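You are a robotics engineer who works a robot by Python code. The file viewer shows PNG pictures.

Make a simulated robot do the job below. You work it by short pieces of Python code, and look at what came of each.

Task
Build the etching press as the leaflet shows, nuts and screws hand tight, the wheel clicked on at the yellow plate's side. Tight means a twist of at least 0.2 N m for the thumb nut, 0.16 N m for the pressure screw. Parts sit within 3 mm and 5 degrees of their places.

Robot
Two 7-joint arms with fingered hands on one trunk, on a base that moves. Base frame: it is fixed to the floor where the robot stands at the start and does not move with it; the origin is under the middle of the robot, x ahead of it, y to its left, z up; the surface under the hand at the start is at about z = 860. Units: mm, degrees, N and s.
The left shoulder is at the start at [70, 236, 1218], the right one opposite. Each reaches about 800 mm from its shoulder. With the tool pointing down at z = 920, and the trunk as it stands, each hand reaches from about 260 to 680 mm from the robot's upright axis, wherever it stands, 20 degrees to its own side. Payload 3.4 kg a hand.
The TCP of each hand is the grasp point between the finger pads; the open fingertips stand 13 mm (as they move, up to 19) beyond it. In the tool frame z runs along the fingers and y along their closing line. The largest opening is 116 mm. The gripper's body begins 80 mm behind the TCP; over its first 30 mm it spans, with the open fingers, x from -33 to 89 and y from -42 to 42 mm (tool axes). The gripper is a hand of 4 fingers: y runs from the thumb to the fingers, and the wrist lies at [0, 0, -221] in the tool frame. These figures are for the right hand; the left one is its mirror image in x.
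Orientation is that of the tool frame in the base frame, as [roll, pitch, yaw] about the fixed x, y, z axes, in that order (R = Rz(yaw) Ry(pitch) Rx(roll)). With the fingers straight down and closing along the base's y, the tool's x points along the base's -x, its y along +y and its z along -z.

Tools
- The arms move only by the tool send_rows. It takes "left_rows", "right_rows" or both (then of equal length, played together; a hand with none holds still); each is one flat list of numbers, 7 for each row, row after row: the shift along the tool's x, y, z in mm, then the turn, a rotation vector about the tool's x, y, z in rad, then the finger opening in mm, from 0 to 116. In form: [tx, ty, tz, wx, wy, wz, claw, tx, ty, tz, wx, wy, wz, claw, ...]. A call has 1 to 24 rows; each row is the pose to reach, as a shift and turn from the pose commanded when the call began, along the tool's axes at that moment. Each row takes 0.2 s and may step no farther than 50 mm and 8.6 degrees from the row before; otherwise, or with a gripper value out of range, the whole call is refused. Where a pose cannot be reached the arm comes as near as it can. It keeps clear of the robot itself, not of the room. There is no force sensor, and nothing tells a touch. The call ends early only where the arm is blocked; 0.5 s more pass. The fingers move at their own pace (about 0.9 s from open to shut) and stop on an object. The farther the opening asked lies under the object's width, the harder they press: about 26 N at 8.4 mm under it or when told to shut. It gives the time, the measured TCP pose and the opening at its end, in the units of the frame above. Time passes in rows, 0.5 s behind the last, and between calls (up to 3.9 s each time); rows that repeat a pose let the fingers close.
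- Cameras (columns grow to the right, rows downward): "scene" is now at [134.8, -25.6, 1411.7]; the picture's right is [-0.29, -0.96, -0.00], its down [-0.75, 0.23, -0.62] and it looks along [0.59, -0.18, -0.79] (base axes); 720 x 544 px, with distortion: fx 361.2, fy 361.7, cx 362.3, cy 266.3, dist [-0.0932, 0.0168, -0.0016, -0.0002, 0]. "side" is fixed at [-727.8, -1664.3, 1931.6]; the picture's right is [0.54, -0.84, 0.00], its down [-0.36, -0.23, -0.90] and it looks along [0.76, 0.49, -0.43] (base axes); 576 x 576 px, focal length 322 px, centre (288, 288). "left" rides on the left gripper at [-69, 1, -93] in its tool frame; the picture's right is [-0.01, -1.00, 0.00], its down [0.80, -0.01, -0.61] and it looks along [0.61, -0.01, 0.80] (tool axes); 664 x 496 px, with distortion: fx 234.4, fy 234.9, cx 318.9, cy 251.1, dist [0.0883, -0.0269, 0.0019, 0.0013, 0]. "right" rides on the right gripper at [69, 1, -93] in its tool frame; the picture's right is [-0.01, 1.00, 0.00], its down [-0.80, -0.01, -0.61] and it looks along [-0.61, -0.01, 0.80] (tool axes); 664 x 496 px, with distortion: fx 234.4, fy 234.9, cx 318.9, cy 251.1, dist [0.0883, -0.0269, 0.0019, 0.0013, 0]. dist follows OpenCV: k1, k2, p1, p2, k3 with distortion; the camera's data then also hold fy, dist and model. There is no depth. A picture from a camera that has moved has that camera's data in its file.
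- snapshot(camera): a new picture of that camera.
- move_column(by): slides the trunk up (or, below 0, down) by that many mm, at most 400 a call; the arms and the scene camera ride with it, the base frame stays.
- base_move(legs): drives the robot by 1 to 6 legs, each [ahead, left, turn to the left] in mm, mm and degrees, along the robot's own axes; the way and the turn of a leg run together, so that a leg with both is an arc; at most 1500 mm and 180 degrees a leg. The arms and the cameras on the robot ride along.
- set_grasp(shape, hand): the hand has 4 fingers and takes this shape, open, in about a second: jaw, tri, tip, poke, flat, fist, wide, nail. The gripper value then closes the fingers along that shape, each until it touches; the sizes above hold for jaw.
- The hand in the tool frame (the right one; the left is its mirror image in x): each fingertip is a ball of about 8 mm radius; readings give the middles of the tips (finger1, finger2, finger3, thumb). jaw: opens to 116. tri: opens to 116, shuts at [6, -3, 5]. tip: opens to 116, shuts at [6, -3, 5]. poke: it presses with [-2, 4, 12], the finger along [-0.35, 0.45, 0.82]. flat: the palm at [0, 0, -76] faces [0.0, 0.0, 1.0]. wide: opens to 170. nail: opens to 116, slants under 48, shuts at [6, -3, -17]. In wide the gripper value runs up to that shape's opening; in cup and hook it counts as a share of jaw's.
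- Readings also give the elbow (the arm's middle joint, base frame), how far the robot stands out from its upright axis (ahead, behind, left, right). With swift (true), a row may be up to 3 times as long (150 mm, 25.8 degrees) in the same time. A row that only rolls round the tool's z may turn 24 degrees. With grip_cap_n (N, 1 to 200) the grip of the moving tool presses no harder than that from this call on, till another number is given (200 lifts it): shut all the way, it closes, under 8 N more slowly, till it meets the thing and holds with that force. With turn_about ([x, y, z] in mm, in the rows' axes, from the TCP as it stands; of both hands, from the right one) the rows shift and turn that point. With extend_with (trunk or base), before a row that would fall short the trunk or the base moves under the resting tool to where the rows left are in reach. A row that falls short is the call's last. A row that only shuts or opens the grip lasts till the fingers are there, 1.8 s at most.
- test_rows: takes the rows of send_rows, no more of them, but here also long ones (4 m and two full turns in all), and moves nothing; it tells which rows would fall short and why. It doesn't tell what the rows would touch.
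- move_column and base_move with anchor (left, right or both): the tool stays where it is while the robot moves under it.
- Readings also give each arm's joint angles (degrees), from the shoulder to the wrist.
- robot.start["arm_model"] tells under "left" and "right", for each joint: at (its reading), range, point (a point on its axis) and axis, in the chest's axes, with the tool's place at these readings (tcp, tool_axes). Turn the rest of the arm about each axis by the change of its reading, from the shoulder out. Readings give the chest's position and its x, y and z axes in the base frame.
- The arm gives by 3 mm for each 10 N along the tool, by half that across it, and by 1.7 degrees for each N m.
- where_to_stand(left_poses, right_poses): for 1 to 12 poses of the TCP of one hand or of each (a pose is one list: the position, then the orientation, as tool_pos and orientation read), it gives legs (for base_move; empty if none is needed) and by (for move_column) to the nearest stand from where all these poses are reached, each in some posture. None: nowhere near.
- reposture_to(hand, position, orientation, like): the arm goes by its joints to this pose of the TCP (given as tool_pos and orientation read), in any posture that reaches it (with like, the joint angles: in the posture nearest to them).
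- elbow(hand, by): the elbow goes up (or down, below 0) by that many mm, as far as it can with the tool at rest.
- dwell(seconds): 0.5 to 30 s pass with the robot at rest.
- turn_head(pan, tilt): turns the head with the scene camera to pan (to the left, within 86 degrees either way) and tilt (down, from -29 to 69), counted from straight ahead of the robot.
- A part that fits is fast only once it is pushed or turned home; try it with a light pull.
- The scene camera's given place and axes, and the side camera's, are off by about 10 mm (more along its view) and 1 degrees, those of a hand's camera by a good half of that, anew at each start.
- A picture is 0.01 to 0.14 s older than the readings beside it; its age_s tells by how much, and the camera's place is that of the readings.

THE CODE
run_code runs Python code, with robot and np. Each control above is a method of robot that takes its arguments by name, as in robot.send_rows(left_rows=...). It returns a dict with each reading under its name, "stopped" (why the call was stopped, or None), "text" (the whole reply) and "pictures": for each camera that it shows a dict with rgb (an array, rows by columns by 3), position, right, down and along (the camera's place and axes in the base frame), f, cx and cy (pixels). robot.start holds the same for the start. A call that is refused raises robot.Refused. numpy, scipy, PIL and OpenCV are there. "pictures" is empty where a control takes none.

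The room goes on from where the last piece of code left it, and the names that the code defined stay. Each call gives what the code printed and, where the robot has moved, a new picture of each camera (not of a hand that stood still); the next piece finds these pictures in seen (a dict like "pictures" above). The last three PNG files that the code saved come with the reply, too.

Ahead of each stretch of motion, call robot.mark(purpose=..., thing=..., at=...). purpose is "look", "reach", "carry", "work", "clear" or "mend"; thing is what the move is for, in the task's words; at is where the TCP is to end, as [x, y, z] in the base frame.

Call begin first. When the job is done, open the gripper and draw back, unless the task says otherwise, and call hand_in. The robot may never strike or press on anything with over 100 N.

Request:
begin()

```text
The code runs in /workdir/runs/start0.
time_s: 0.0
left_tool_pos: [468.0, 78.8, 1197.1]
left_orientation: [179.9, -0.1, -180.0]
left_finger_gap: 116.0
left_shape: jaw
left_fingertips: [[-18.3, 65.9, 5.3], [18.8, 66.3, 4.8], [19.2, -66.6, 5.0], [-18.9, -65.9, 4.5]]
left_joint angles: [105.7, 23.3, -74.6, 83.4, -77.3, 112.6, -25.4]
left_elbow: [319.9, 319.5, 1295.0]
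right_tool_pos: [366.7, -302.2, 1112.9]
right_orientation: [179.9, 0.1, 180.0]
right_finger_gap: 115.8
right_shape: jaw
right_fingertips: [[19.1, 66.1, 4.7], [-19.1, 65.8, 4.6], [-19.5, -66.2, 5.2], [18.4, -66.0, 5.5]]
right_joint angles: [-2.6, 124.2, 13.8, 124.1, -56.0, 79.0, 125.9]
right_elbow: [105.6, -458.4, 1373.2]
trunk travel left (down, up): [-725.0, 215.0]
robot x, y, heading: [-5.8, -0.7, -0.1]
stands out: [563.0, 263.0, 389.0, 537.0]
chest position: [3.1, -1.9, 1218.0]
chest axes: [[1.0, 0.0, -0.0024], [0.0, 1.0, 0.0008], [0.0024, -0.0008, 1.0]]
head pan, tilt: [-16.8, 51.6]
at 0 s; pictures: scene, right, left, side
```

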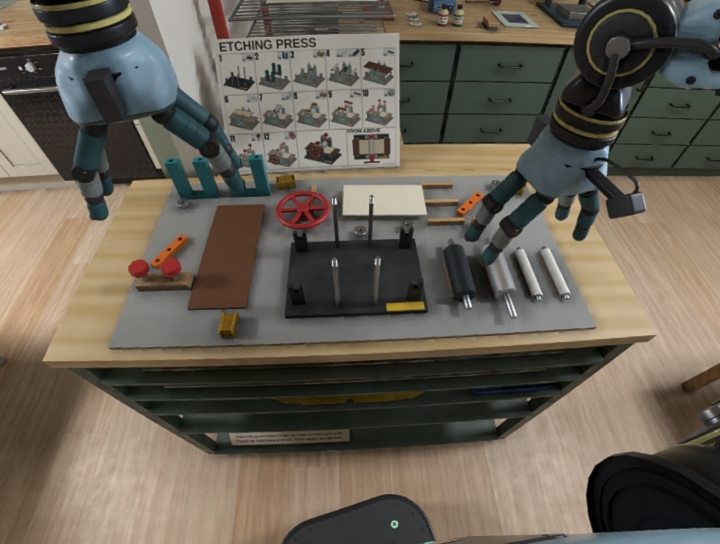

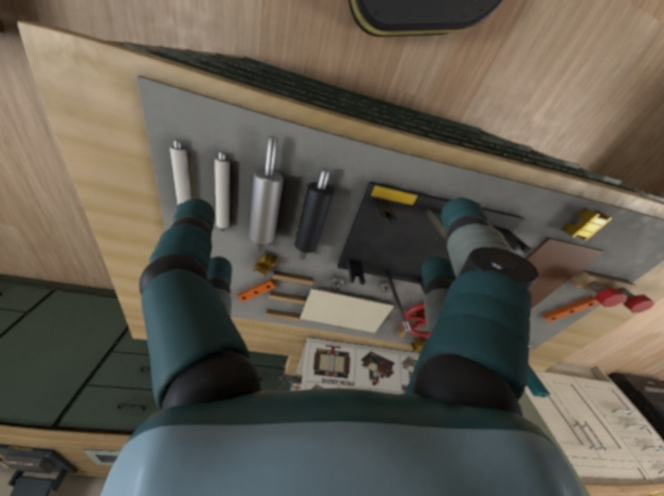

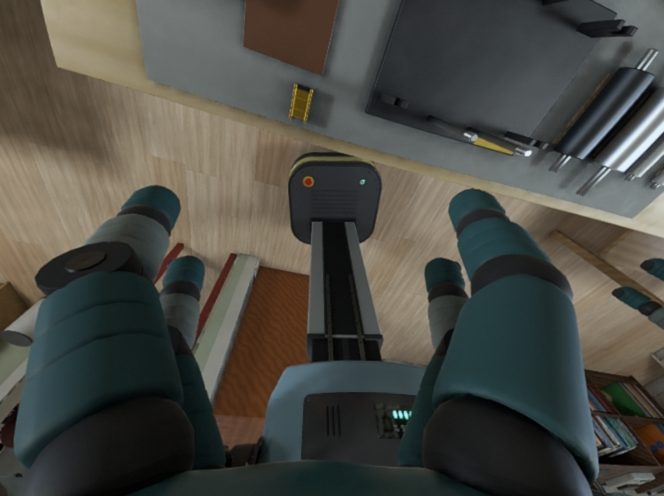

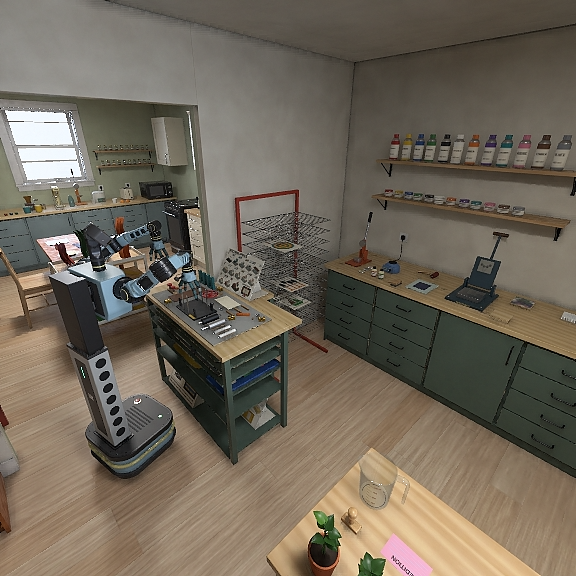

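```python
import numpy as np, cv2
from PIL import Image
print(robot.start.keys())
P=robot.start['pictures']
for k,v in P.items():
    print(k,{a:(b if a!='rgb' else b.shape) for a,b in v.items()})
print(robot.start['arm_model'])
def crop(img,x0,y0,x1,y1,s,name):
    c=img[y0:y1,x0:x1]
    c=cv2.resize(c,None,fx=s,fy=s,interpolation=cv2.INTER_CUBIC)
    Image.fromarray(c).save(name)
crop(P['scene']['rgb'],205,25,415,180,6,'a.png')
crop(P['scene']['rgb'],100,140,360,360,5,'b.png')
crop(P['scene']['rgb'],340,140,620,360,5,'c.png')
```

```text
dict_keys(['stopped', 'text', 'time_s', 'left_tool_pos', 'left_orientation', 'left_finger_gap', 'left_shape', 'left_fingertips', 'left_joint angles', 'left_elbow', 'right_tool_pos', 'right_orientation', 'right_finger_gap', 'right_shape', 'right_fingertips', 'right_joint angles', 'right_elbow', 'trunk travel left (down, up)', 'robot x, y, heading', 'stands out', 'chest position', 'chest axes', 'head pan, tilt', 'pictures', 'arm_model'])
scene {'position': array([ 134.8,  -25.6, 1411.7]), 'right': array([-2.882e-01, -9.576e-01, -1.000e-04]), 'down': array([-0.7519,  0.2264, -0.6192]), 'along': array([ 0.593 , -0.1784, -0.7852]), 'f': 361.2, 'cx': 362.3, 'cy': 266.3, 'fy': 361.7, 'dist': array([-0.0932,  0.0168, -0.0016, -0.0002,  0.    ]), 'model': 'radial', 'age_s': 0.05, 'rgb': (544, 720, 3)}
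right {'position': array([ 298.8, -302.1, 1203.8]), 'right': array([9.4e-03, 1.0e+00, 9.0e-04]), 'down': array([ 0.7951, -0.008 ,  0.6064]), 'along': array([ 0.6063, -0.005 , -0.7952]), 'f': 234.4, 'cx': 318.9, 'cy': 251.1, 'fy': 234.9, 'dist': array([ 0.0883, -0.0269,  0.0019,  0.0013,  0.    ]), 'model': 'radial', 'age_s': 0.045, 'rgb': (496, 664, 3)}
left {'position': array([ 537.5,   79.7, 1289. ]), 'right': array([ 0.0077, -1.    , -0.0013]), 'down': array([-0.7938, -0.0069,  0.6082]), 'along': array([-0.6082, -0.0036, -0.7938]), 'f': 234.4, 'cx': 318.9, 'cy': 251.1, 'fy': 234.9, 'dist': array([ 0.0883, -0.0269,  0.0019,  0.0013,  0.    ]), 'model': 'radial', 'age_s': 0.036, 'rgb': (496, 664, 3)}
side {'position': array([ -727.8, -1664.3,  1931.6]), 'right': array([ 0.5402, -0.8415,  0.    ]), 'down': array([-0.3631, -0.2331, -0.9021]), 'along': array([ 0.7592,  0.4873, -0.4315]), 'f': 322.5, 'cx': 288.0, 'cy': 288.0, 'age_s': 0.104, 'rgb': (576, 576, 3)}
{'left': {'at': [105.65, 23.34, -74.56, 83.37, -77.27, 112.65, -25.44], 'range': [[-66.0, 170.0], [-23.0, 147.0], [-147.0, 147.0], [2.0, 144.0], [-164.0, 164.0], [-115.0, 115.0], [-172.0, 172.0]], 'point': [[67.0, 170.2, 0.1], [67.0, 237.1, 0.1], [139.5, 269.6, 20.5], [317.2, 320.2, 78.6], [379.7, 253.5, 122.2], [461.2, 81.5, 202.1], [461.4, 81.5, 147.1]], 'axis': [[0.0, -1.0, 0.0008], [-0.2721, 0.0008, 0.9623], [-0.8835, -0.3964, -0.2495], [0.3638, -0.2452, -0.8986], [-0.395, 0.8331, -0.3872], [0.903, 0.4296, 0.0031], [-0.0038, 0.0008, 1.0]], 'slides': [False, False, False, False, False, False, False], 'tcp': [462.0, 81.4, -19.4], 'tool_axes': [[-1.0, -0.0001, -0.0038], [-0.0001, 1.0, -0.0008], [0.0038, -0.0008, -1.0]]}, 'right': {'at': [-2.62, 124.19, 13.76, 124.15, -55.98, 79.0, 125.85], 'range': [[-66.0, 170.0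], [-23.0, 147.0], [-147.0, 147.0], [2.0, 144.0], [-164.0, 164.0], [-115.0, 115.0], [-172.0, 172.0]], 'point': [[67.0, -168.2, 0.4], [67.0, -235.1, 0.5], [69.0, -302.9, 46.6], [101.8, -457.3, 158.6], [195.4, -419.0, 156.2], [359.8, -300.3, 117.5], [360.0, -300.3, 62.5]], 'axis': [[0.0, -1.0, 0.0008], [-0.9991, 0.0, 0.0433], [0.0243, -0.8267, 0.5621], [-0.2029, 0.5465, 0.8125], [0.7965, 0.5748, -0.1877], [-0.5856, 0.8106, -0.0028], [0.0042, -0.0004, -1.0]], 'slides': [False, False, False, False, False, False, False], 'tcp': [360.8, -300.4, -103.9], 'tool_axes': [[-1.0, 0.0001, -0.0042], [0.0001, 1.0, -0.0004], [0.0042, -0.0004, -1.0]]}}
at 0 s; pictures: a.png, b.png, c.png
```

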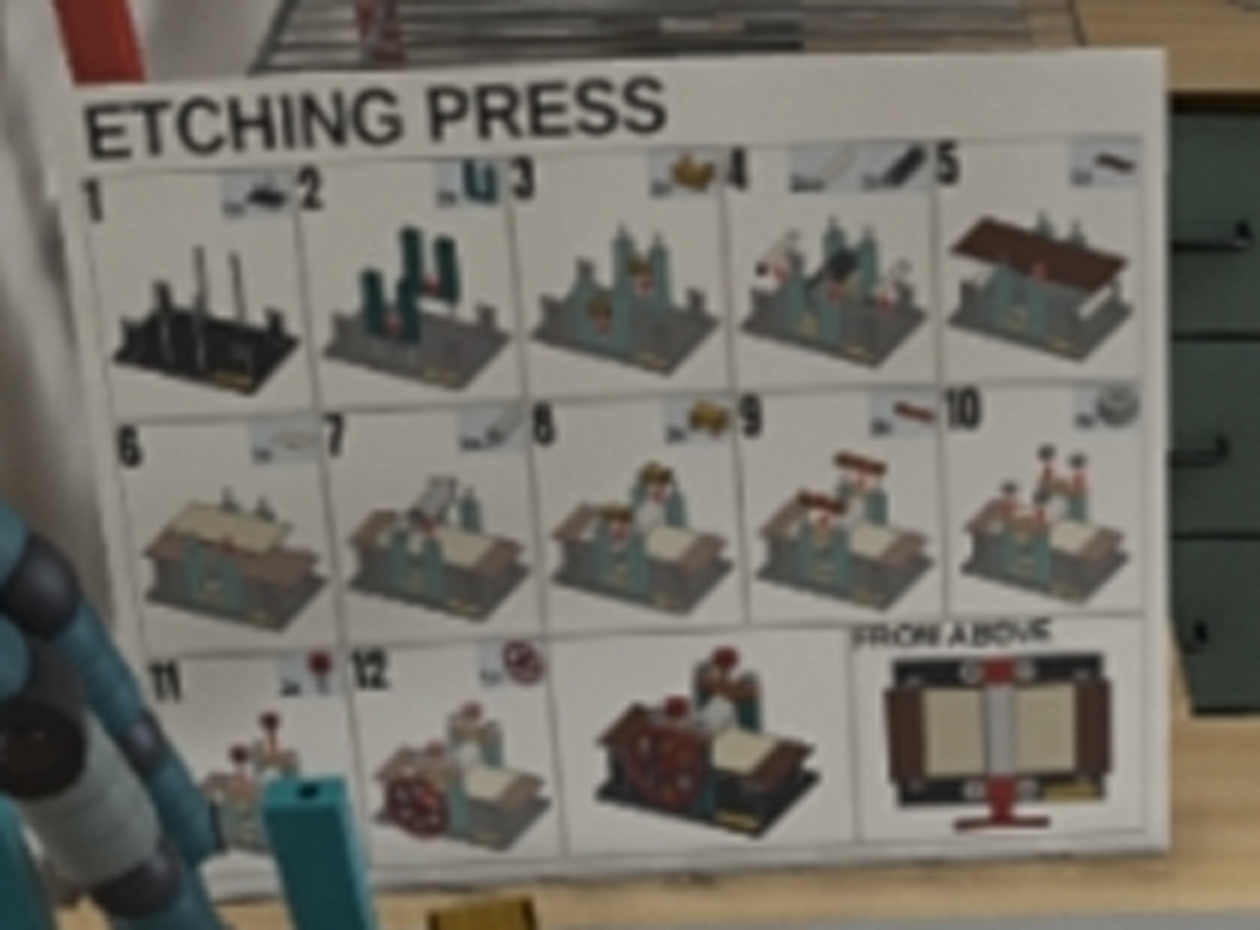

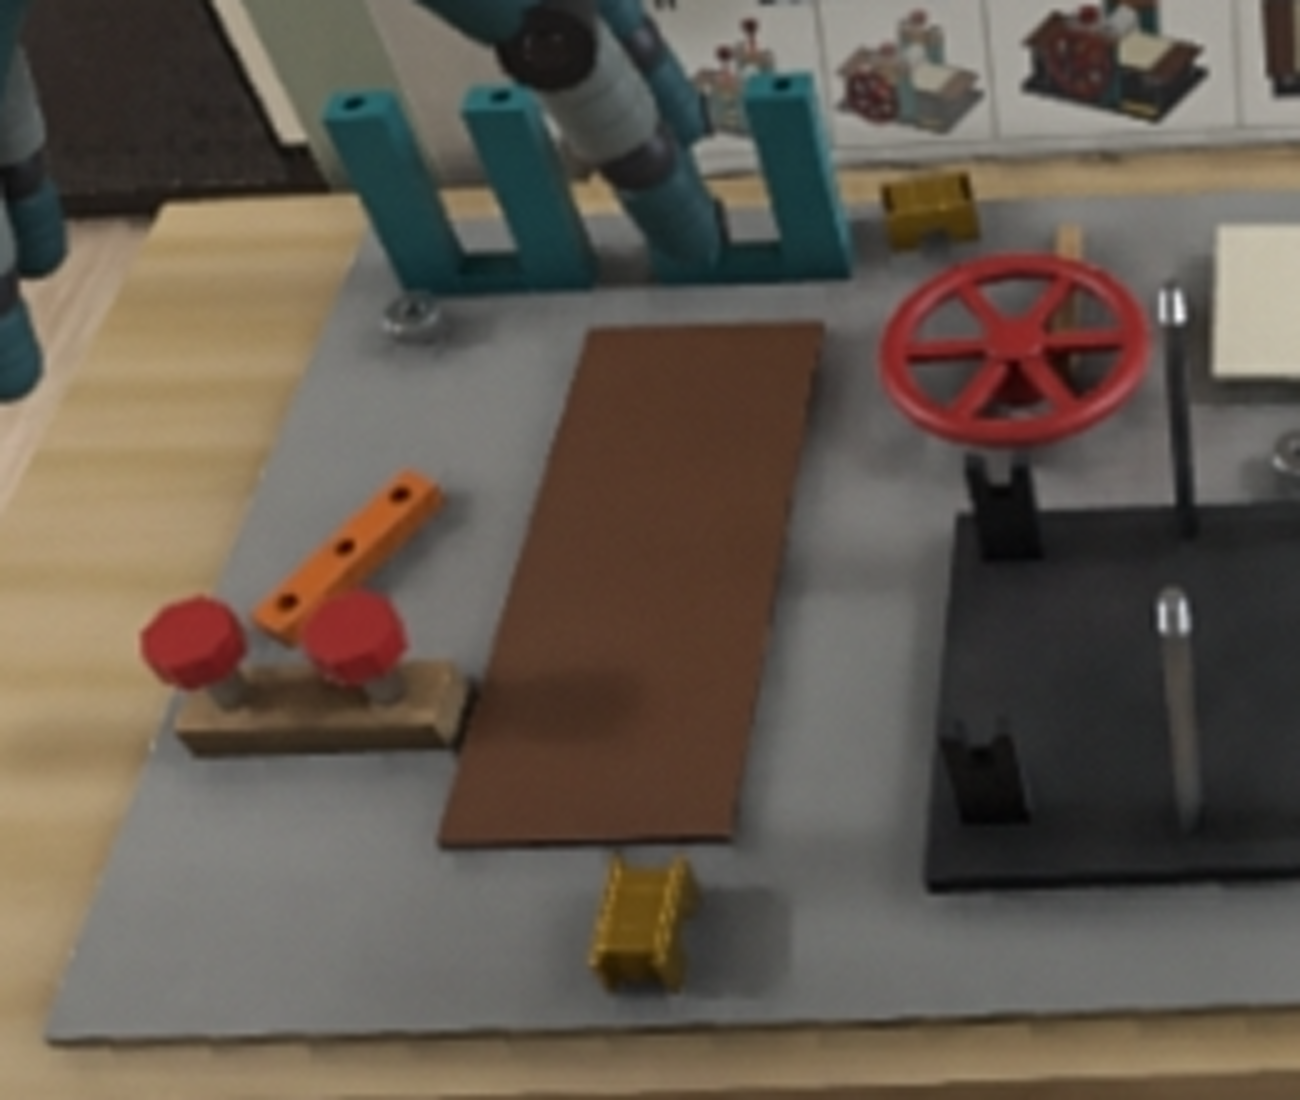

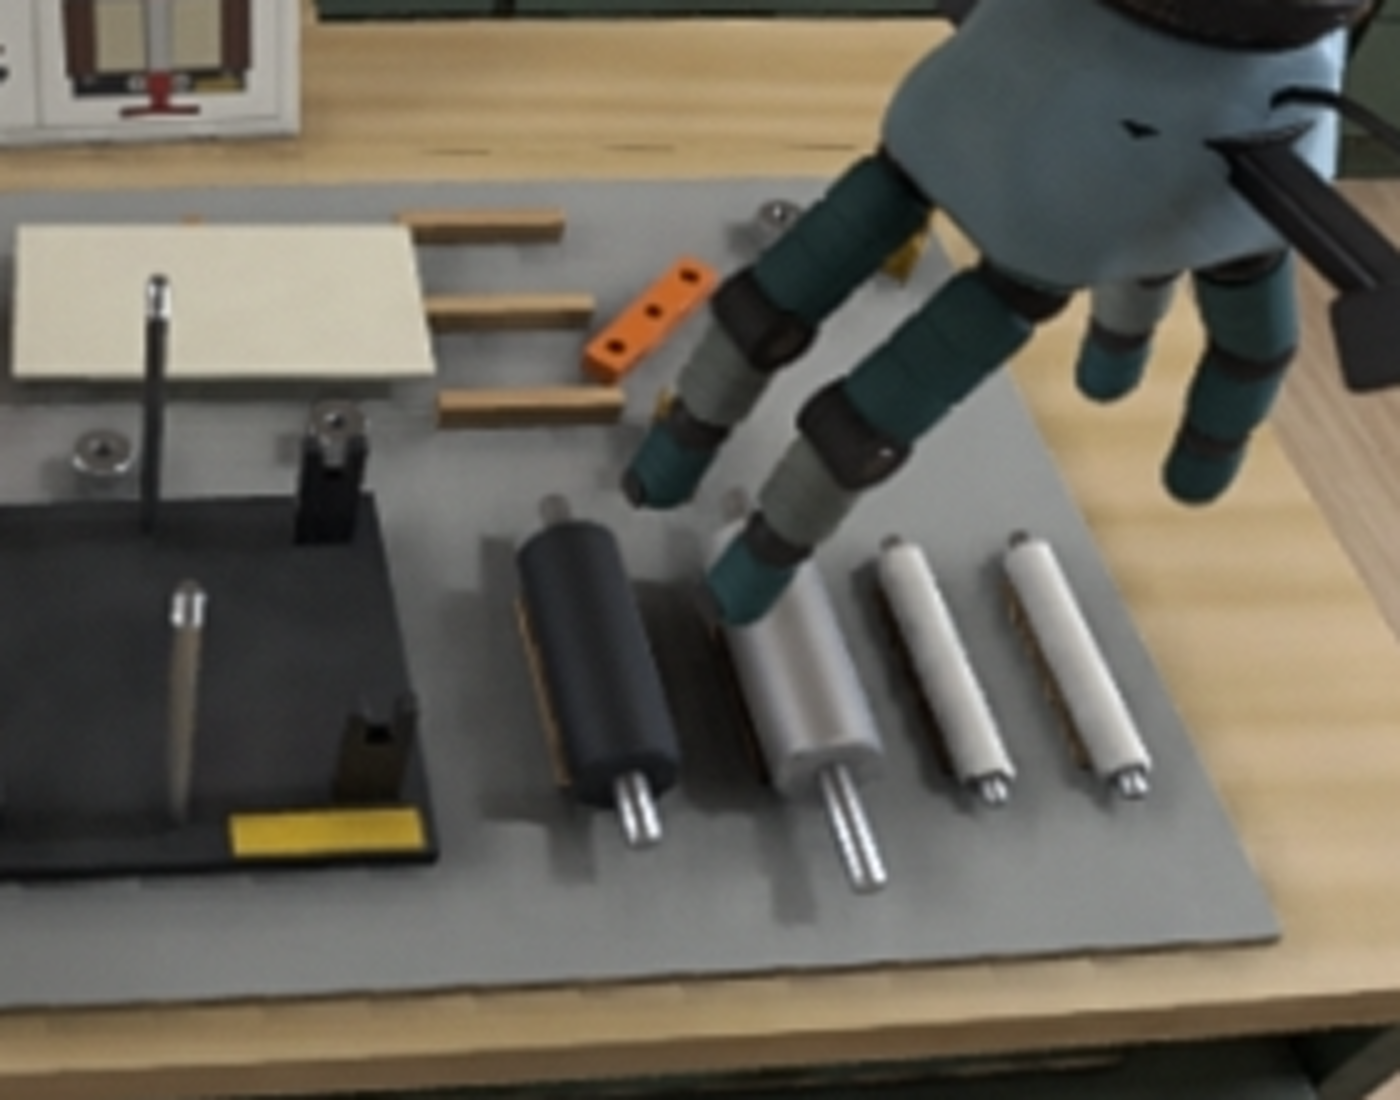

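```python
from scipy.spatial.transform import Rotation as Rot
def camK(c):
    return np.array([[c['f'],0,c['cx']],[0,c.get('fy',c['f']),c['cy']],[0,0,1.]]), np.array(c.get('dist',np.zeros(5)),float)
def camR(c):
    R=np.array([c['right'],c['down'],c['along']],float)
    u,s,vt=np.linalg.svd(R); return u@vt
def proj(c,pts):
    pts=np.atleast_2d(np.array(pts,float)); K,d=camK(c)
    q=(pts-c['position'])@camR(c).T
    x=q[:,0]/q[:,2]; y=q[:,1]/q[:,2]; r2=x*x+y*y
    k1,k2,p1,p2,k3=d
    rad=1+k1*r2+k2*r2**2+k3*r2**3
    xd=x*rad+2*p1*x*y+p2*(r2+2*x*x); yd=y*rad+p1*(r2+2*y*y)+2*p2*x*y
    out=np.c_[K[0,0]*xd+K[0,2],K[1,1]*yd+K[1,2]]
    lim = 3.3 if k1>0 else 4
    out[(q[:,2]<=1)|(r2>lim)]=-1e4
    return out
def ray(c,uv):
    K,d=camK(c); uv=np.atleast_2d(np.array(uv,float))
    n=cv2.undistortPointsIter(uv.reshape(-1,1,2),K,d,None,None,(cv2.TERM_CRITERIA_COUNT|cv2.TERM_CRITERIA_EPS,100,1e-10)).reshape(-1,2)
    v=np.c_[n,np.ones(len(n))]@camR(c)
    return v/np.linalg.norm(v,axis=1)[:,None]
def onz(c,uv,z):
    v=ray(c,uv); t=(z-c['position'][2])/v[:,2]
    return c['position']+v*t[:,None]
def tri(obs):
    A=np.zeros((3,3));b=np.zeros(3)
    for c,uv in obs:
        v=ray(c,uv)[0]; M=np.eye(3)-np.outer(v,v); A+=M; b+=M@c['position']
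    p=np.linalg.solve(A,b)
    return p,[np.round(proj(c,p)[0]-uv,1) for c,uv in obs]
def plane_view(c,o,ex,ey,w,h,s):
    # o: top-left corner, ex: picture right, ey: picture down; w,h in mm, s px/mm
    U,V=np.meshgrid(np.arange(int(w*s))/s,np.arange(int(h*s))/s)
    pts=np.array(o,float)+U.reshape(-1,1)*np.array(ex,float)+V.reshape(-1,1)*np.array(ey,float)
    uv=proj(c,pts).astype(np.float32)
    return cv2.remap(c['rgb'],uv[:,0].reshape(U.shape),uv[:,1].reshape(U.shape),cv2.INTER_CUBIC)
def save(img,name): Image.fromarray(img).save(name)
np.set_printoptions(suppress=True,precision=2,linewidth=160)
S0=P['scene'];R0=P['right'];L0=P['left']
print(onz(S0,[[110,348],[596,327],[527,175],[173,184],[44,362],[657,338],[286,318],[427,312],[414,238],[291,243]],860))
print(onz(R0,[[139,76],[20,22]],860))
print(onz(L0,[[146,78],[57,67],[365,112]],860))
for n,c in (('a',S0),('b',R0),('c',L0)):
    save(plane_view(c,[900,400,860],[0,-1,0],[-1,0,0],1100,750,1.2),n+'.png')
```

```text
[[ 504.56  317.21  860.  ]
 [ 298.82 -510.2   860.  ]
 [ 710.44 -629.56  860.  ]
 [ 931.18  220.45  860.  ]
 [ 507.65  432.68  860.  ]
 [ 243.53 -606.54  860.  ]
 [ 479.32   10.86  860.  ]
 [ 419.33 -231.24  860.  ]
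 [ 592.03 -275.36  860.  ]
 [ 652.03  -28.03  860.  ]]
[[ 309.39 -506.02  860.  ]
 [ 262.12 -608.29  860.  ]]
[[516.96 326.47 860.  ]
 [526.84 442.92 860.  ]
 [481.83   8.28 860.  ]]
at 0 s; pictures: a.png, b.png, c.png
```

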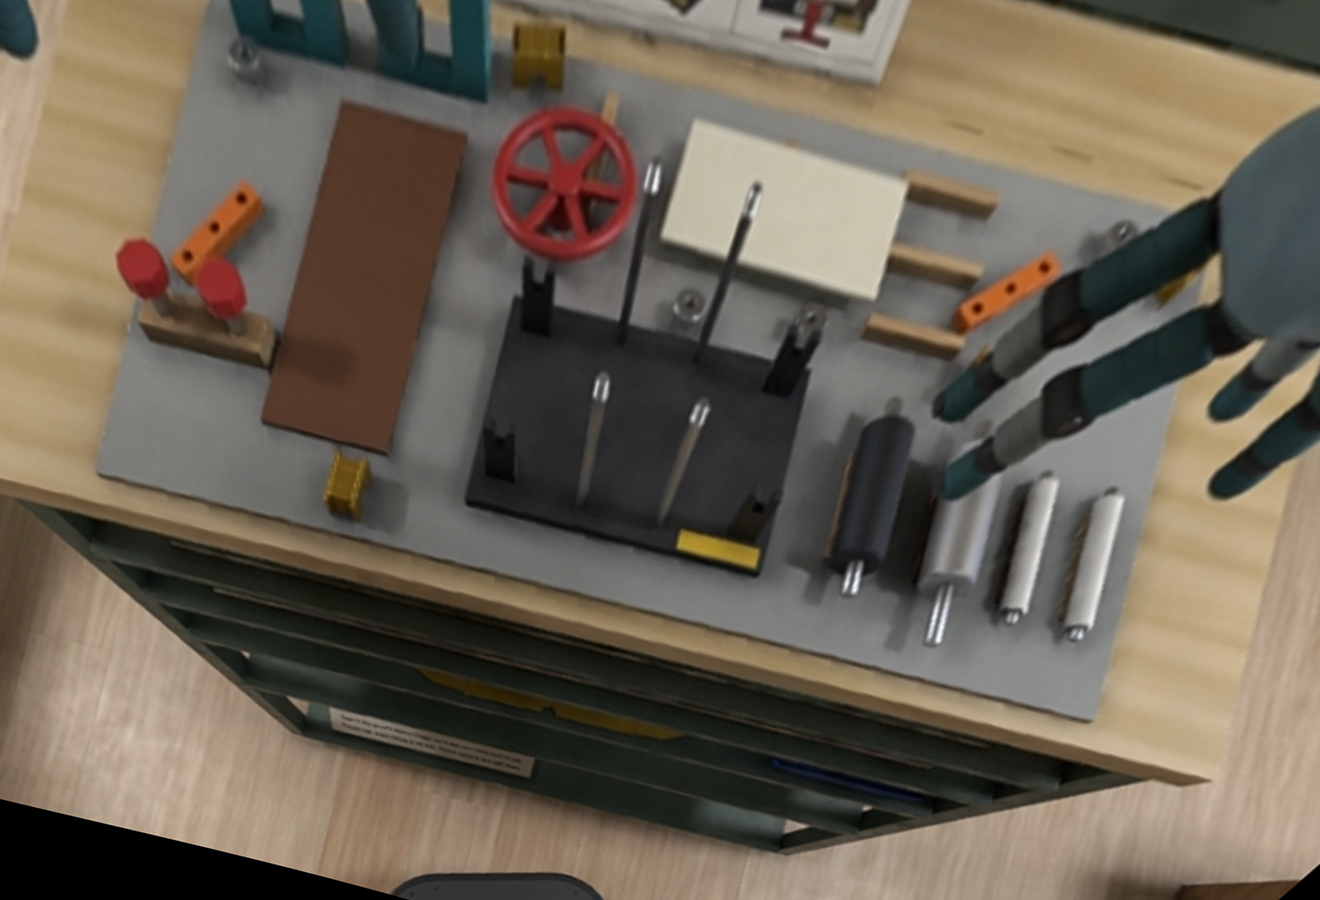

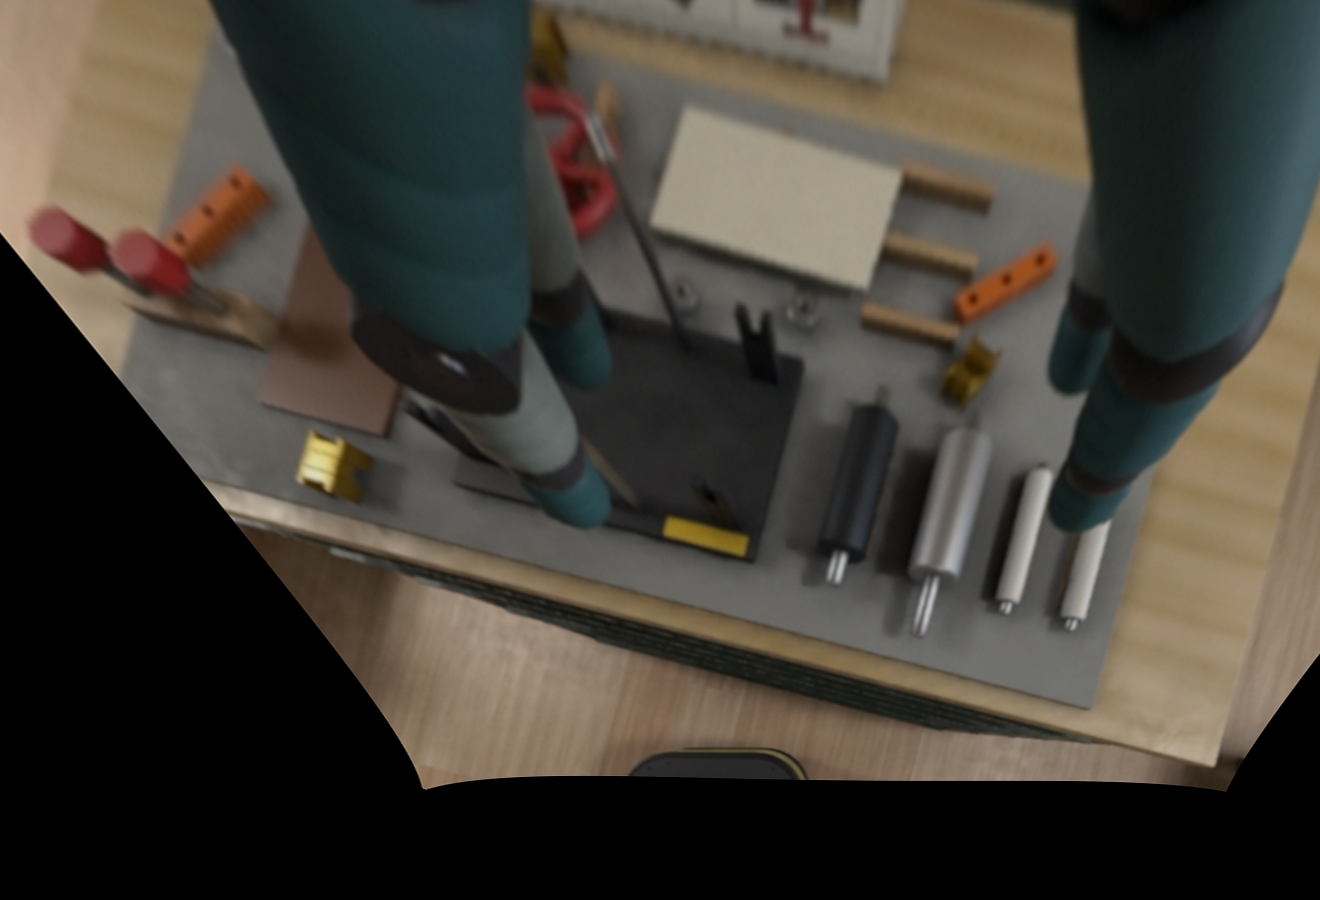

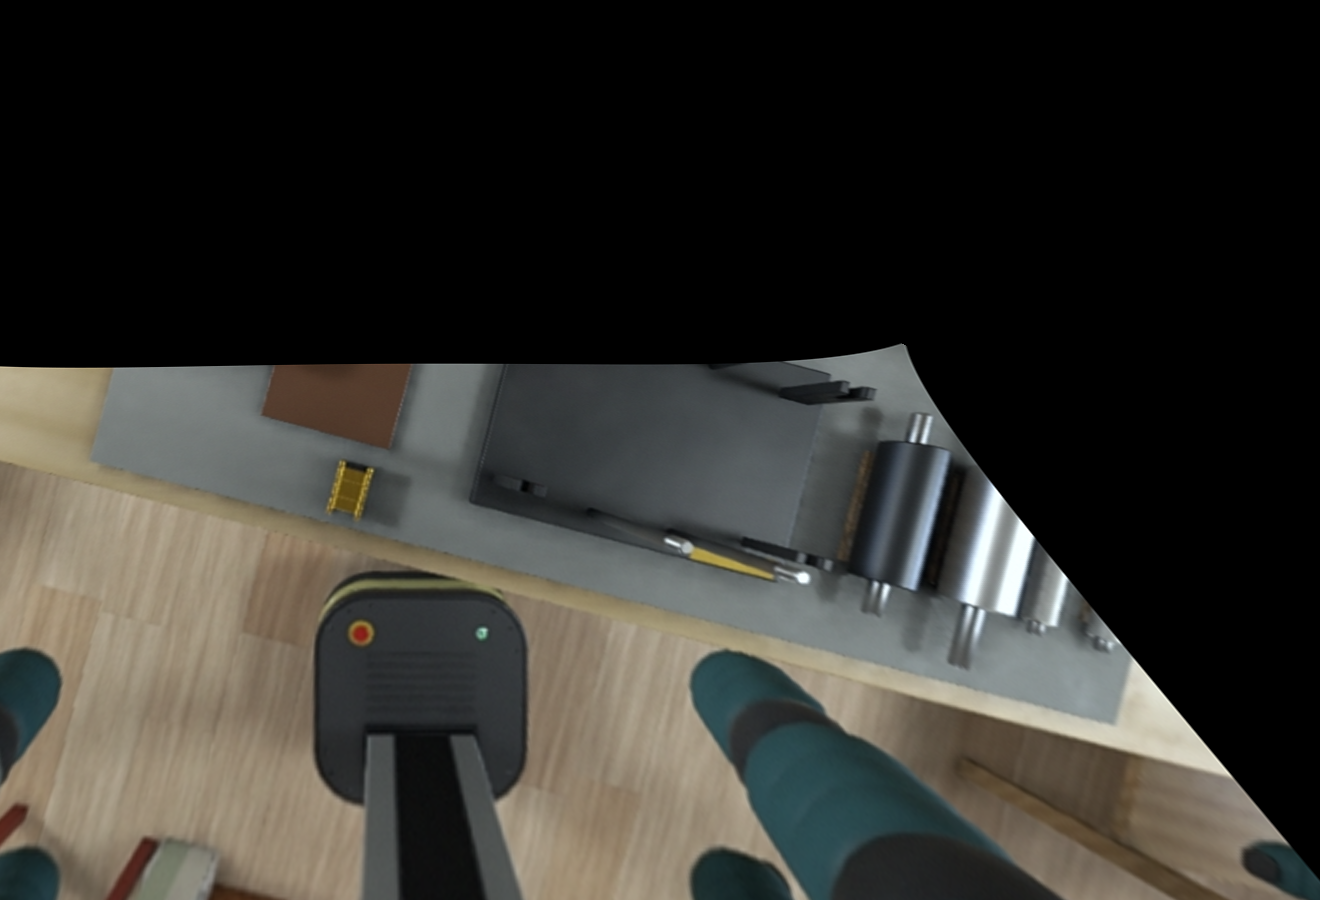

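```python
p,e=tri([(S0,[394,524]),(L0,[362,182])]);print(p,e)
print(onz(L0,[[335,152],[335,162],[290,190],[381,190]],p[2]), onz(S0,[[390,494]],p[2]))
crop(S0['rgb'],215,415,365,460,8,'a.png')
crop(R0['rgb'],130,110,450,400,4,'b.png')
crop(P['side']['rgb'],40,200,320,490,4,'c.png')
```

```text
[ 136.33 -116.06  250.89] [array([ 0.1, -0.1]), array([-0.1,  0. ])]
[[ 262.95   12.    250.89]
 [ 223.04    9.85  250.89]
 [  96.81  211.62  250.89]
 [  98.81 -208.22  250.89]] [[ 209.33 -129.24  250.89]]
at 0 s; pictures: a.png, b.png, c.png
```

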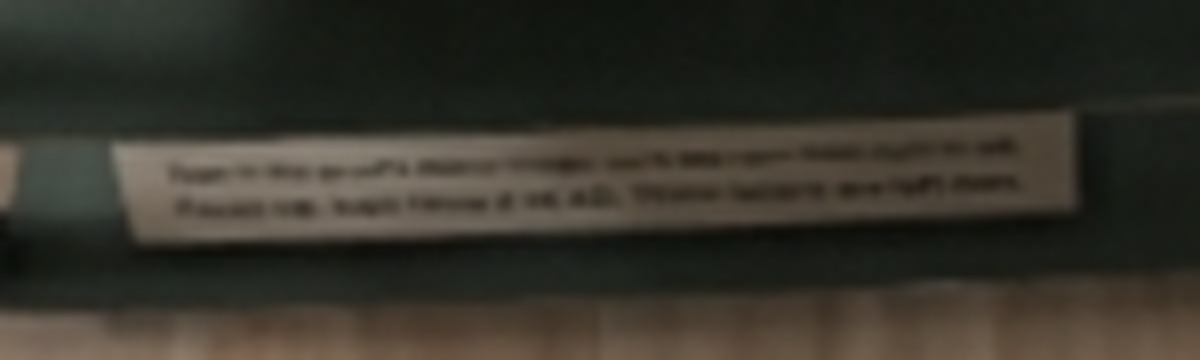

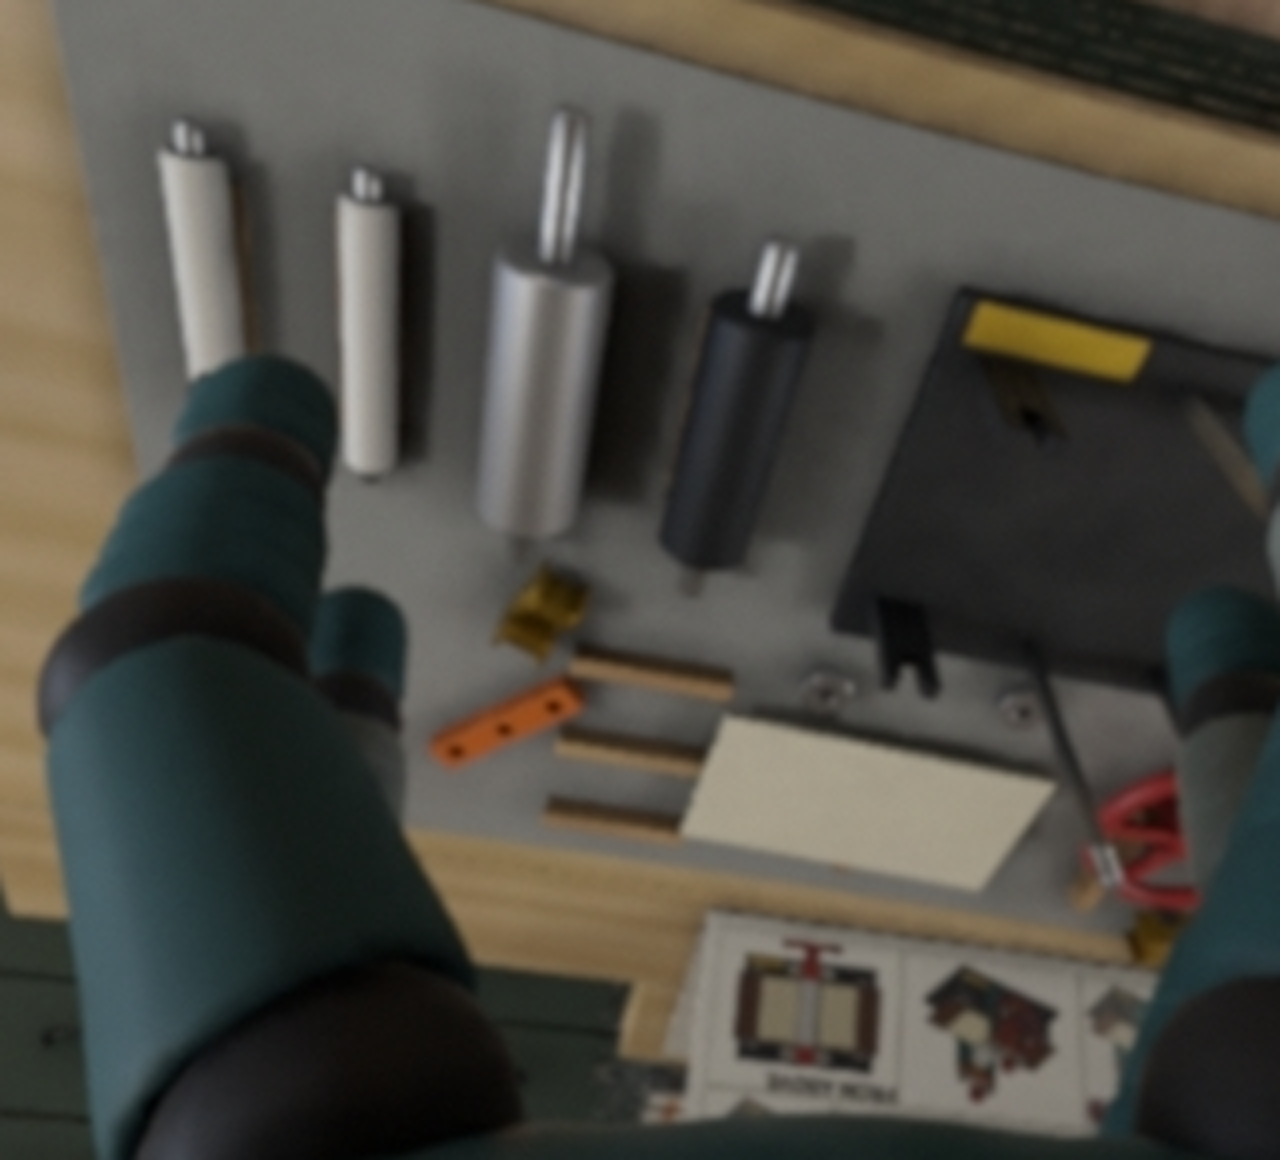

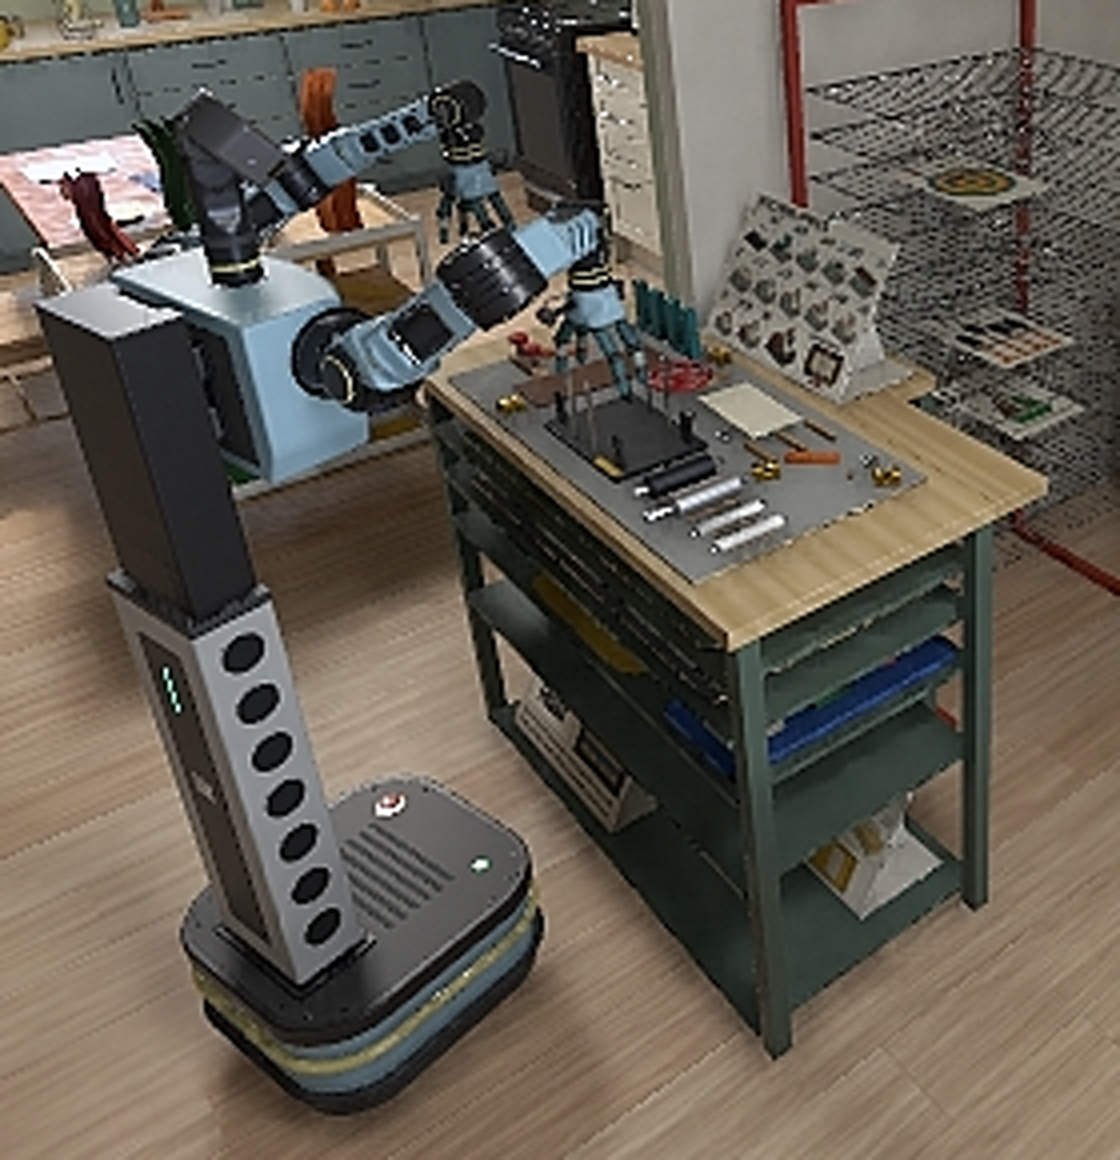

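```python
import pickle, copy
TH=np.radians(-14.0)
RW=Rot.from_euler('z',TH).as_matrix()   # work -> base
def toW(p): return np.array(p,float)@RW
def toB(p): return np.array(p,float)@RW.T
def camW(c):
    d=dict(c)
    for k in ('position','right','down','along'): d[k]=toW(c[k])
    return d
LOG=[]   # all pictures with readings
def poseW(r,h):
    return toW(r[h+'_tool_pos']), RW.T@Rot.from_euler('xyz',r[h+'_orientation'],degrees=True).as_matrix()
def logpics(r,pics,tag):
    out={}
    for k,c in pics.items():
        d=camW(c); d['name']=k; d['tag']=tag; d['id']=len(LOG)
        d['rd']={a:b for a,b in r.items() if a not in('pictures','text','arm_model')}
        LOG.append(d); out[k]=d
    return out
C0=logpics(robot.start,P,'start')
s,r_,l_=C0['scene'],C0['right'],C0['left']
def px(x,y,x0,y0,sc): return [x0+(x+.5)/sc-.5,y0+(y+.5)/sc-.5]
B=lambda x,y:px(x,y,100,140,5)
print('frame1 foot',onz(s,[B(408,294),B(593,289),B(655,282),B(852,276)],860))
for z in (950,960,970): print(z,onz(s,[B(352,103),B(500,96),B(785,85),B(326,122),B(388,120)],z))
print('mat',onz(s,[[110,348],[596,327],[527,175],[173,184]],860),onz(r_,[[139,76]],860),onz(l_,[[146,78]],860))
def topview(c,z,a0,a1,l0,l1,s,grid=50):
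    im=plane_view(c,[a1,l1,z],[0,-1,0],[-1,0,0],l1-l0,a1-a0,s).copy()
    if grid:
        ov=im.copy()
        for a in np.arange(np.ceil(a0/grid)*grid,a1+1,grid):
            y=int(round((a1-a)*s)); cv2.line(ov,(0,y),(im.shape[1],y),(0,255,255),1)
        for l in np.arange(np.ceil(l0/grid)*grid,l1+1,grid):
            x=int(round((l1-l)*s)); cv2.line(ov,(x,0),(x,im.shape[0]),(0,255,255),1)
        im=cv2.addWeighted(im,.75,ov,.25,0)
        for a in np.arange(np.ceil(a0/grid)*grid,a1+1,grid):
            cv2.putText(im,'%g'%a,(2,int((a1-a)*s)-2),0,.45,(255,255,0),1,cv2.LINE_AA)
        for l in np.arange(np.ceil(l0/grid)*grid,l1+1,grid):
            cv2.putText(im,'%g'%l,(int((l1-l)*s)+2,12),0,.45,(255,255,0),1,cv2.LINE_AA)
    return im
save(topview(s,860,380,950,-480,500,1.5),'a.png')
save(topview(r_,860,380,950,-480,500,1.5),'b.png')
```

```text
frame1 foot [[794.53 402.9  860.  ]
 [791.88 313.38 860.  ]
 [794.9  284.53 860.  ]
 [793.24 191.49 860.  ]]
950 [[818.52 400.76 950.  ]
 [817.73 333.33 950.  ]
 [815.71 206.22 950.  ]
 [805.32 408.55 950.  ]
 [804.24 380.16 950.  ]]
960 [[803.76 392.25 960.  ]
 [802.99 326.28 960.  ]
 [801.01 201.92 960.  ]
 [790.85 399.87 960.  ]
 [789.79 372.1  960.  ]]
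970 [[789.   383.74 970.  ]
 [788.25 319.23 970.  ]
 [786.31 197.62 970.  ]
 [776.37 391.19 970.  ]
 [775.34 364.03 970.  ]]
mat [[ 412.83  429.85  860.  ]
 [ 413.37 -422.76  860.  ]
 [ 841.64 -438.99  860.  ]
 [ 850.18  439.18  860.  ]] [[ 422.61 -416.14  860.  ]] [[422.62 441.84 860.  ]]
at 0 s; pictures: a.png, b.png
```

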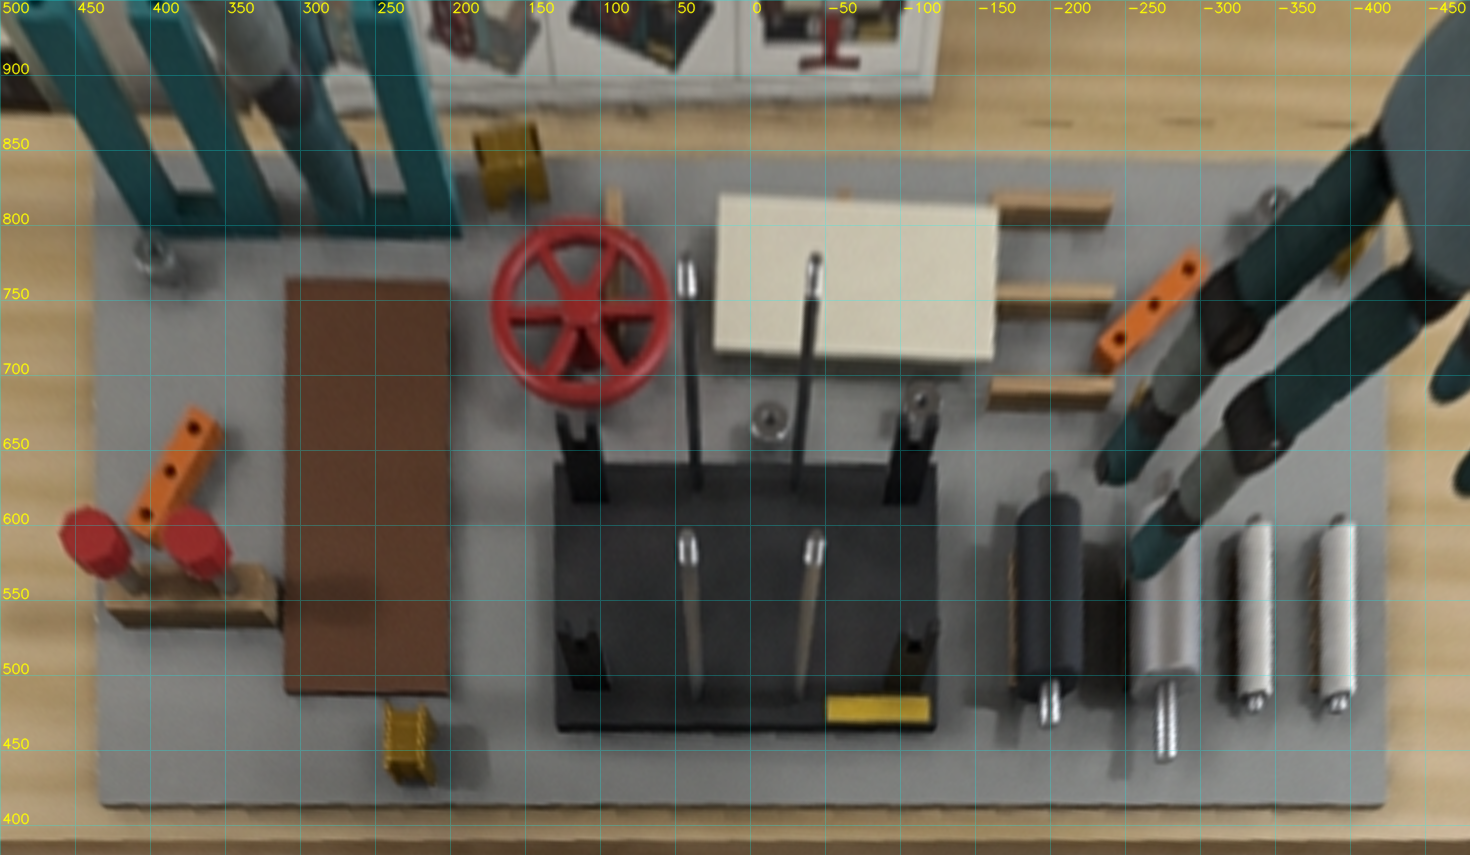

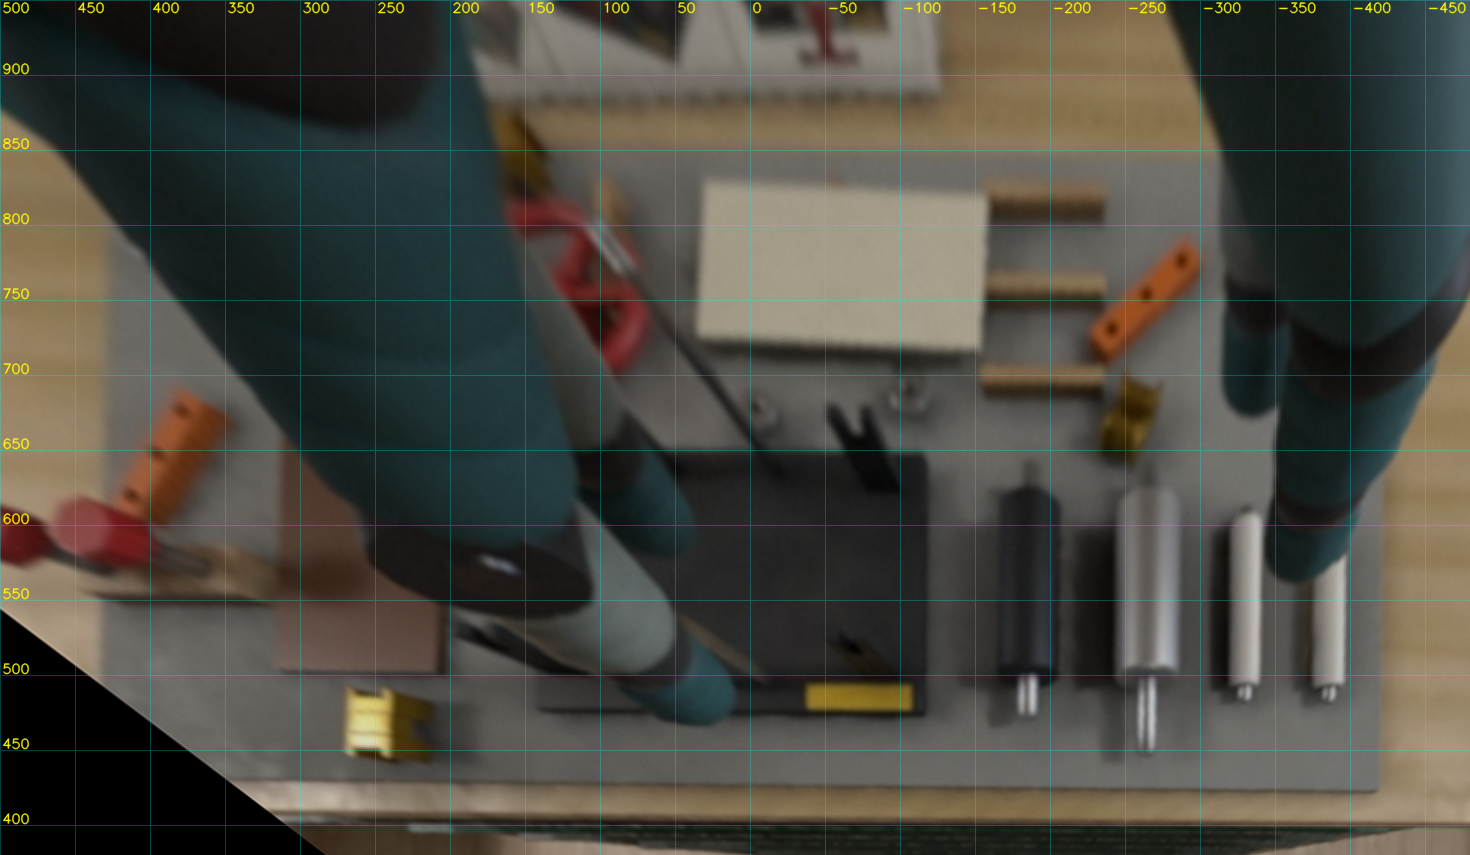

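```python
from scipy.optimize import least_squares
from scipy.spatial.transform import Slerp
AM=robot.start['arm_model']
def fk(h,q,full=False):
    m=AM[h]; R=np.eye(3); t=np.zeros(3); pts=[]
    for i in range(7):
        ax=np.array(m['axis'][i]);ax/=np.linalg.norm(ax); p=np.array(m['point'][i])
        pts.append(R@p+t)
        Ri=Rot.from_rotvec(ax*np.radians(q[i]-m['at'][i])).as_matrix()
        t=t+R@(p-Ri@p); R=R@Ri
    out=(R@np.array(m['tcp'])+t, R@np.array(m['tool_axes']).T)
    return out+(np.array(pts),) if full else out
def Rz(d): return Rot.from_euler('z',d,degrees=True).as_matrix()
def Ry(d): return Rot.from_euler('y',d,degrees=True).as_matrix()
def Rx(d): return Rot.from_euler('x',d,degrees=True).as_matrix()
def ori(h,yaw=0,tilt=0,side=0):
    # yaw 0: fingers down, hand camera on the robot's side, closing along l. tilt>0: fingers lean away from the camera
    D=np.diag([-1.,1,-1]) if h=='right' else np.diag([1.,-1,-1])
    return Rz(yaw)@Ry(-tilt)@Rx(side)@D
def ik(h,p,R,stand,q0=None,z=1218):
    # stand=(a,l,heading in W)
    Rc=Rz(stand[2]); c=np.array([stand[0],stand[1],z])+Rc@np.array([9,-1,0])
    pc=Rc.T@(np.array(p)-c); Rt=Rc.T@R
    rg=np.array(AM[h]['range'])
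    if q0 is None: q0=np.array([60,50,-50,70,-60,70,60.]) if h=='left' else np.array([20,90,0,90,-50,70,60.])
    def f(q):
        pp,RR=fk(h,q)
        return np.r_[pp-pc,200*Rot.from_matrix(RR@Rt.T).as_rotvec(),0.003*(q-q0)]
    s=least_squares(f,np.clip(q0,rg[:,0]+1,rg[:,1]-1),bounds=(rg[:,0]+.5,rg[:,1]-.5))
    return s.x,np.linalg.norm(s.fun[:6])
q0=np.array(AM['left']['at']);q0[6]=130
for st in [(125,60,0),(125,0,0),(100,100,-20)]:
    print(st)
    for p in [(803,358,945),(803,238,945),(803,358,1080),(620,5,1100),(620,5,955),(485,5,1100),(485,5,955)]:
        q,e=ik('left',p,ori('left',0,20),st,q0); print(p,q.round(0),round(e,1))
print(robot.where_to_stand(left_poses=[list(toB(p))+list(Rot.from_matrix(RW@ori('left',0,20)).as_euler('xyz',degrees=True)) for p in [(803,358,945),(803,238,945),(620,5,1100),(485,5,955)]])['text'])
```

```text
(125, 60, 0)
(803, 358, 945) [  82.   37.  -88.   57. -102.   66.  113.] 0.0
(803, 238, 945) [  83.   24.  -90.   58. -106.   68.  127.] 0.0
(803, 358, 1080) [ 95.  37. -84.  57. -99.  81. 111.] 0.0
(620, 5, 1100) [  99.    6.  -84.   87. -101.   94.  170.] 0.0
(620, 5, 955) [  78.    7.  -87.   89. -121.   88.  171.] 0.0
(485, 5, 1100) [ 163.   -8. -123.  113.  -38.   47.  171.] 0.0
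(485, 5, 955) [  46.    5.  -71.  115. -150.  114.  171.] 10.9
(125, 0, 0)
(803, 358, 945) [ 81.  40. -86.  52. -98.  65. 103.] 0.0
(803, 238, 945) [  82.   31.  -89.   59. -104.   67.  121.] 0.0
(803, 358, 1080) [ 95.  40. -84.  52. -97.  80. 102.] 0.0
(620, 5, 1100) [  97.   18.  -82.   98. -101.   95.  168.] 0.0
(620, 5, 955) [  81.   19.  -90.   99. -119.   85.  171.] 0.0
(485, 5, 1100) [ 164.    3. -127.  124.  -44.   45.  171.] 0.0
(485, 5, 955) [  45.   17.  -68.  126. -146.  114.  171.] 7.8
(100, 100, -20)
(803, 358, 945) [  81.   69.  -89.   79. -103.   65.  123.] 0.0
(803, 238, 945) [  81.   55.  -89.   79. -109.   69.  138.] 0.0
(803, 358, 1080) [  94.   68.  -83.   78. -101.   84.  119.] 0.0
(620, 5, 1100) [  78.   22.  -61.   98. -120.  114.  171.] 2.0
(620, 5, 955) [  60.   24.  -65.  100. -136.  103.  171.] 0.0
(485, 5, 1100) [ 169.   -5. -138.  119.  -29.   45.  171.] 2.7
(485, 5, 955) [  34.   19.  -56.  124. -157.  114.  171.] 31.0
legs: [[75.0, 75.0, 0.0], [0.0, 0.0, -60.0]]
by: 0.0
at 0 s; pictures: scene, side
```

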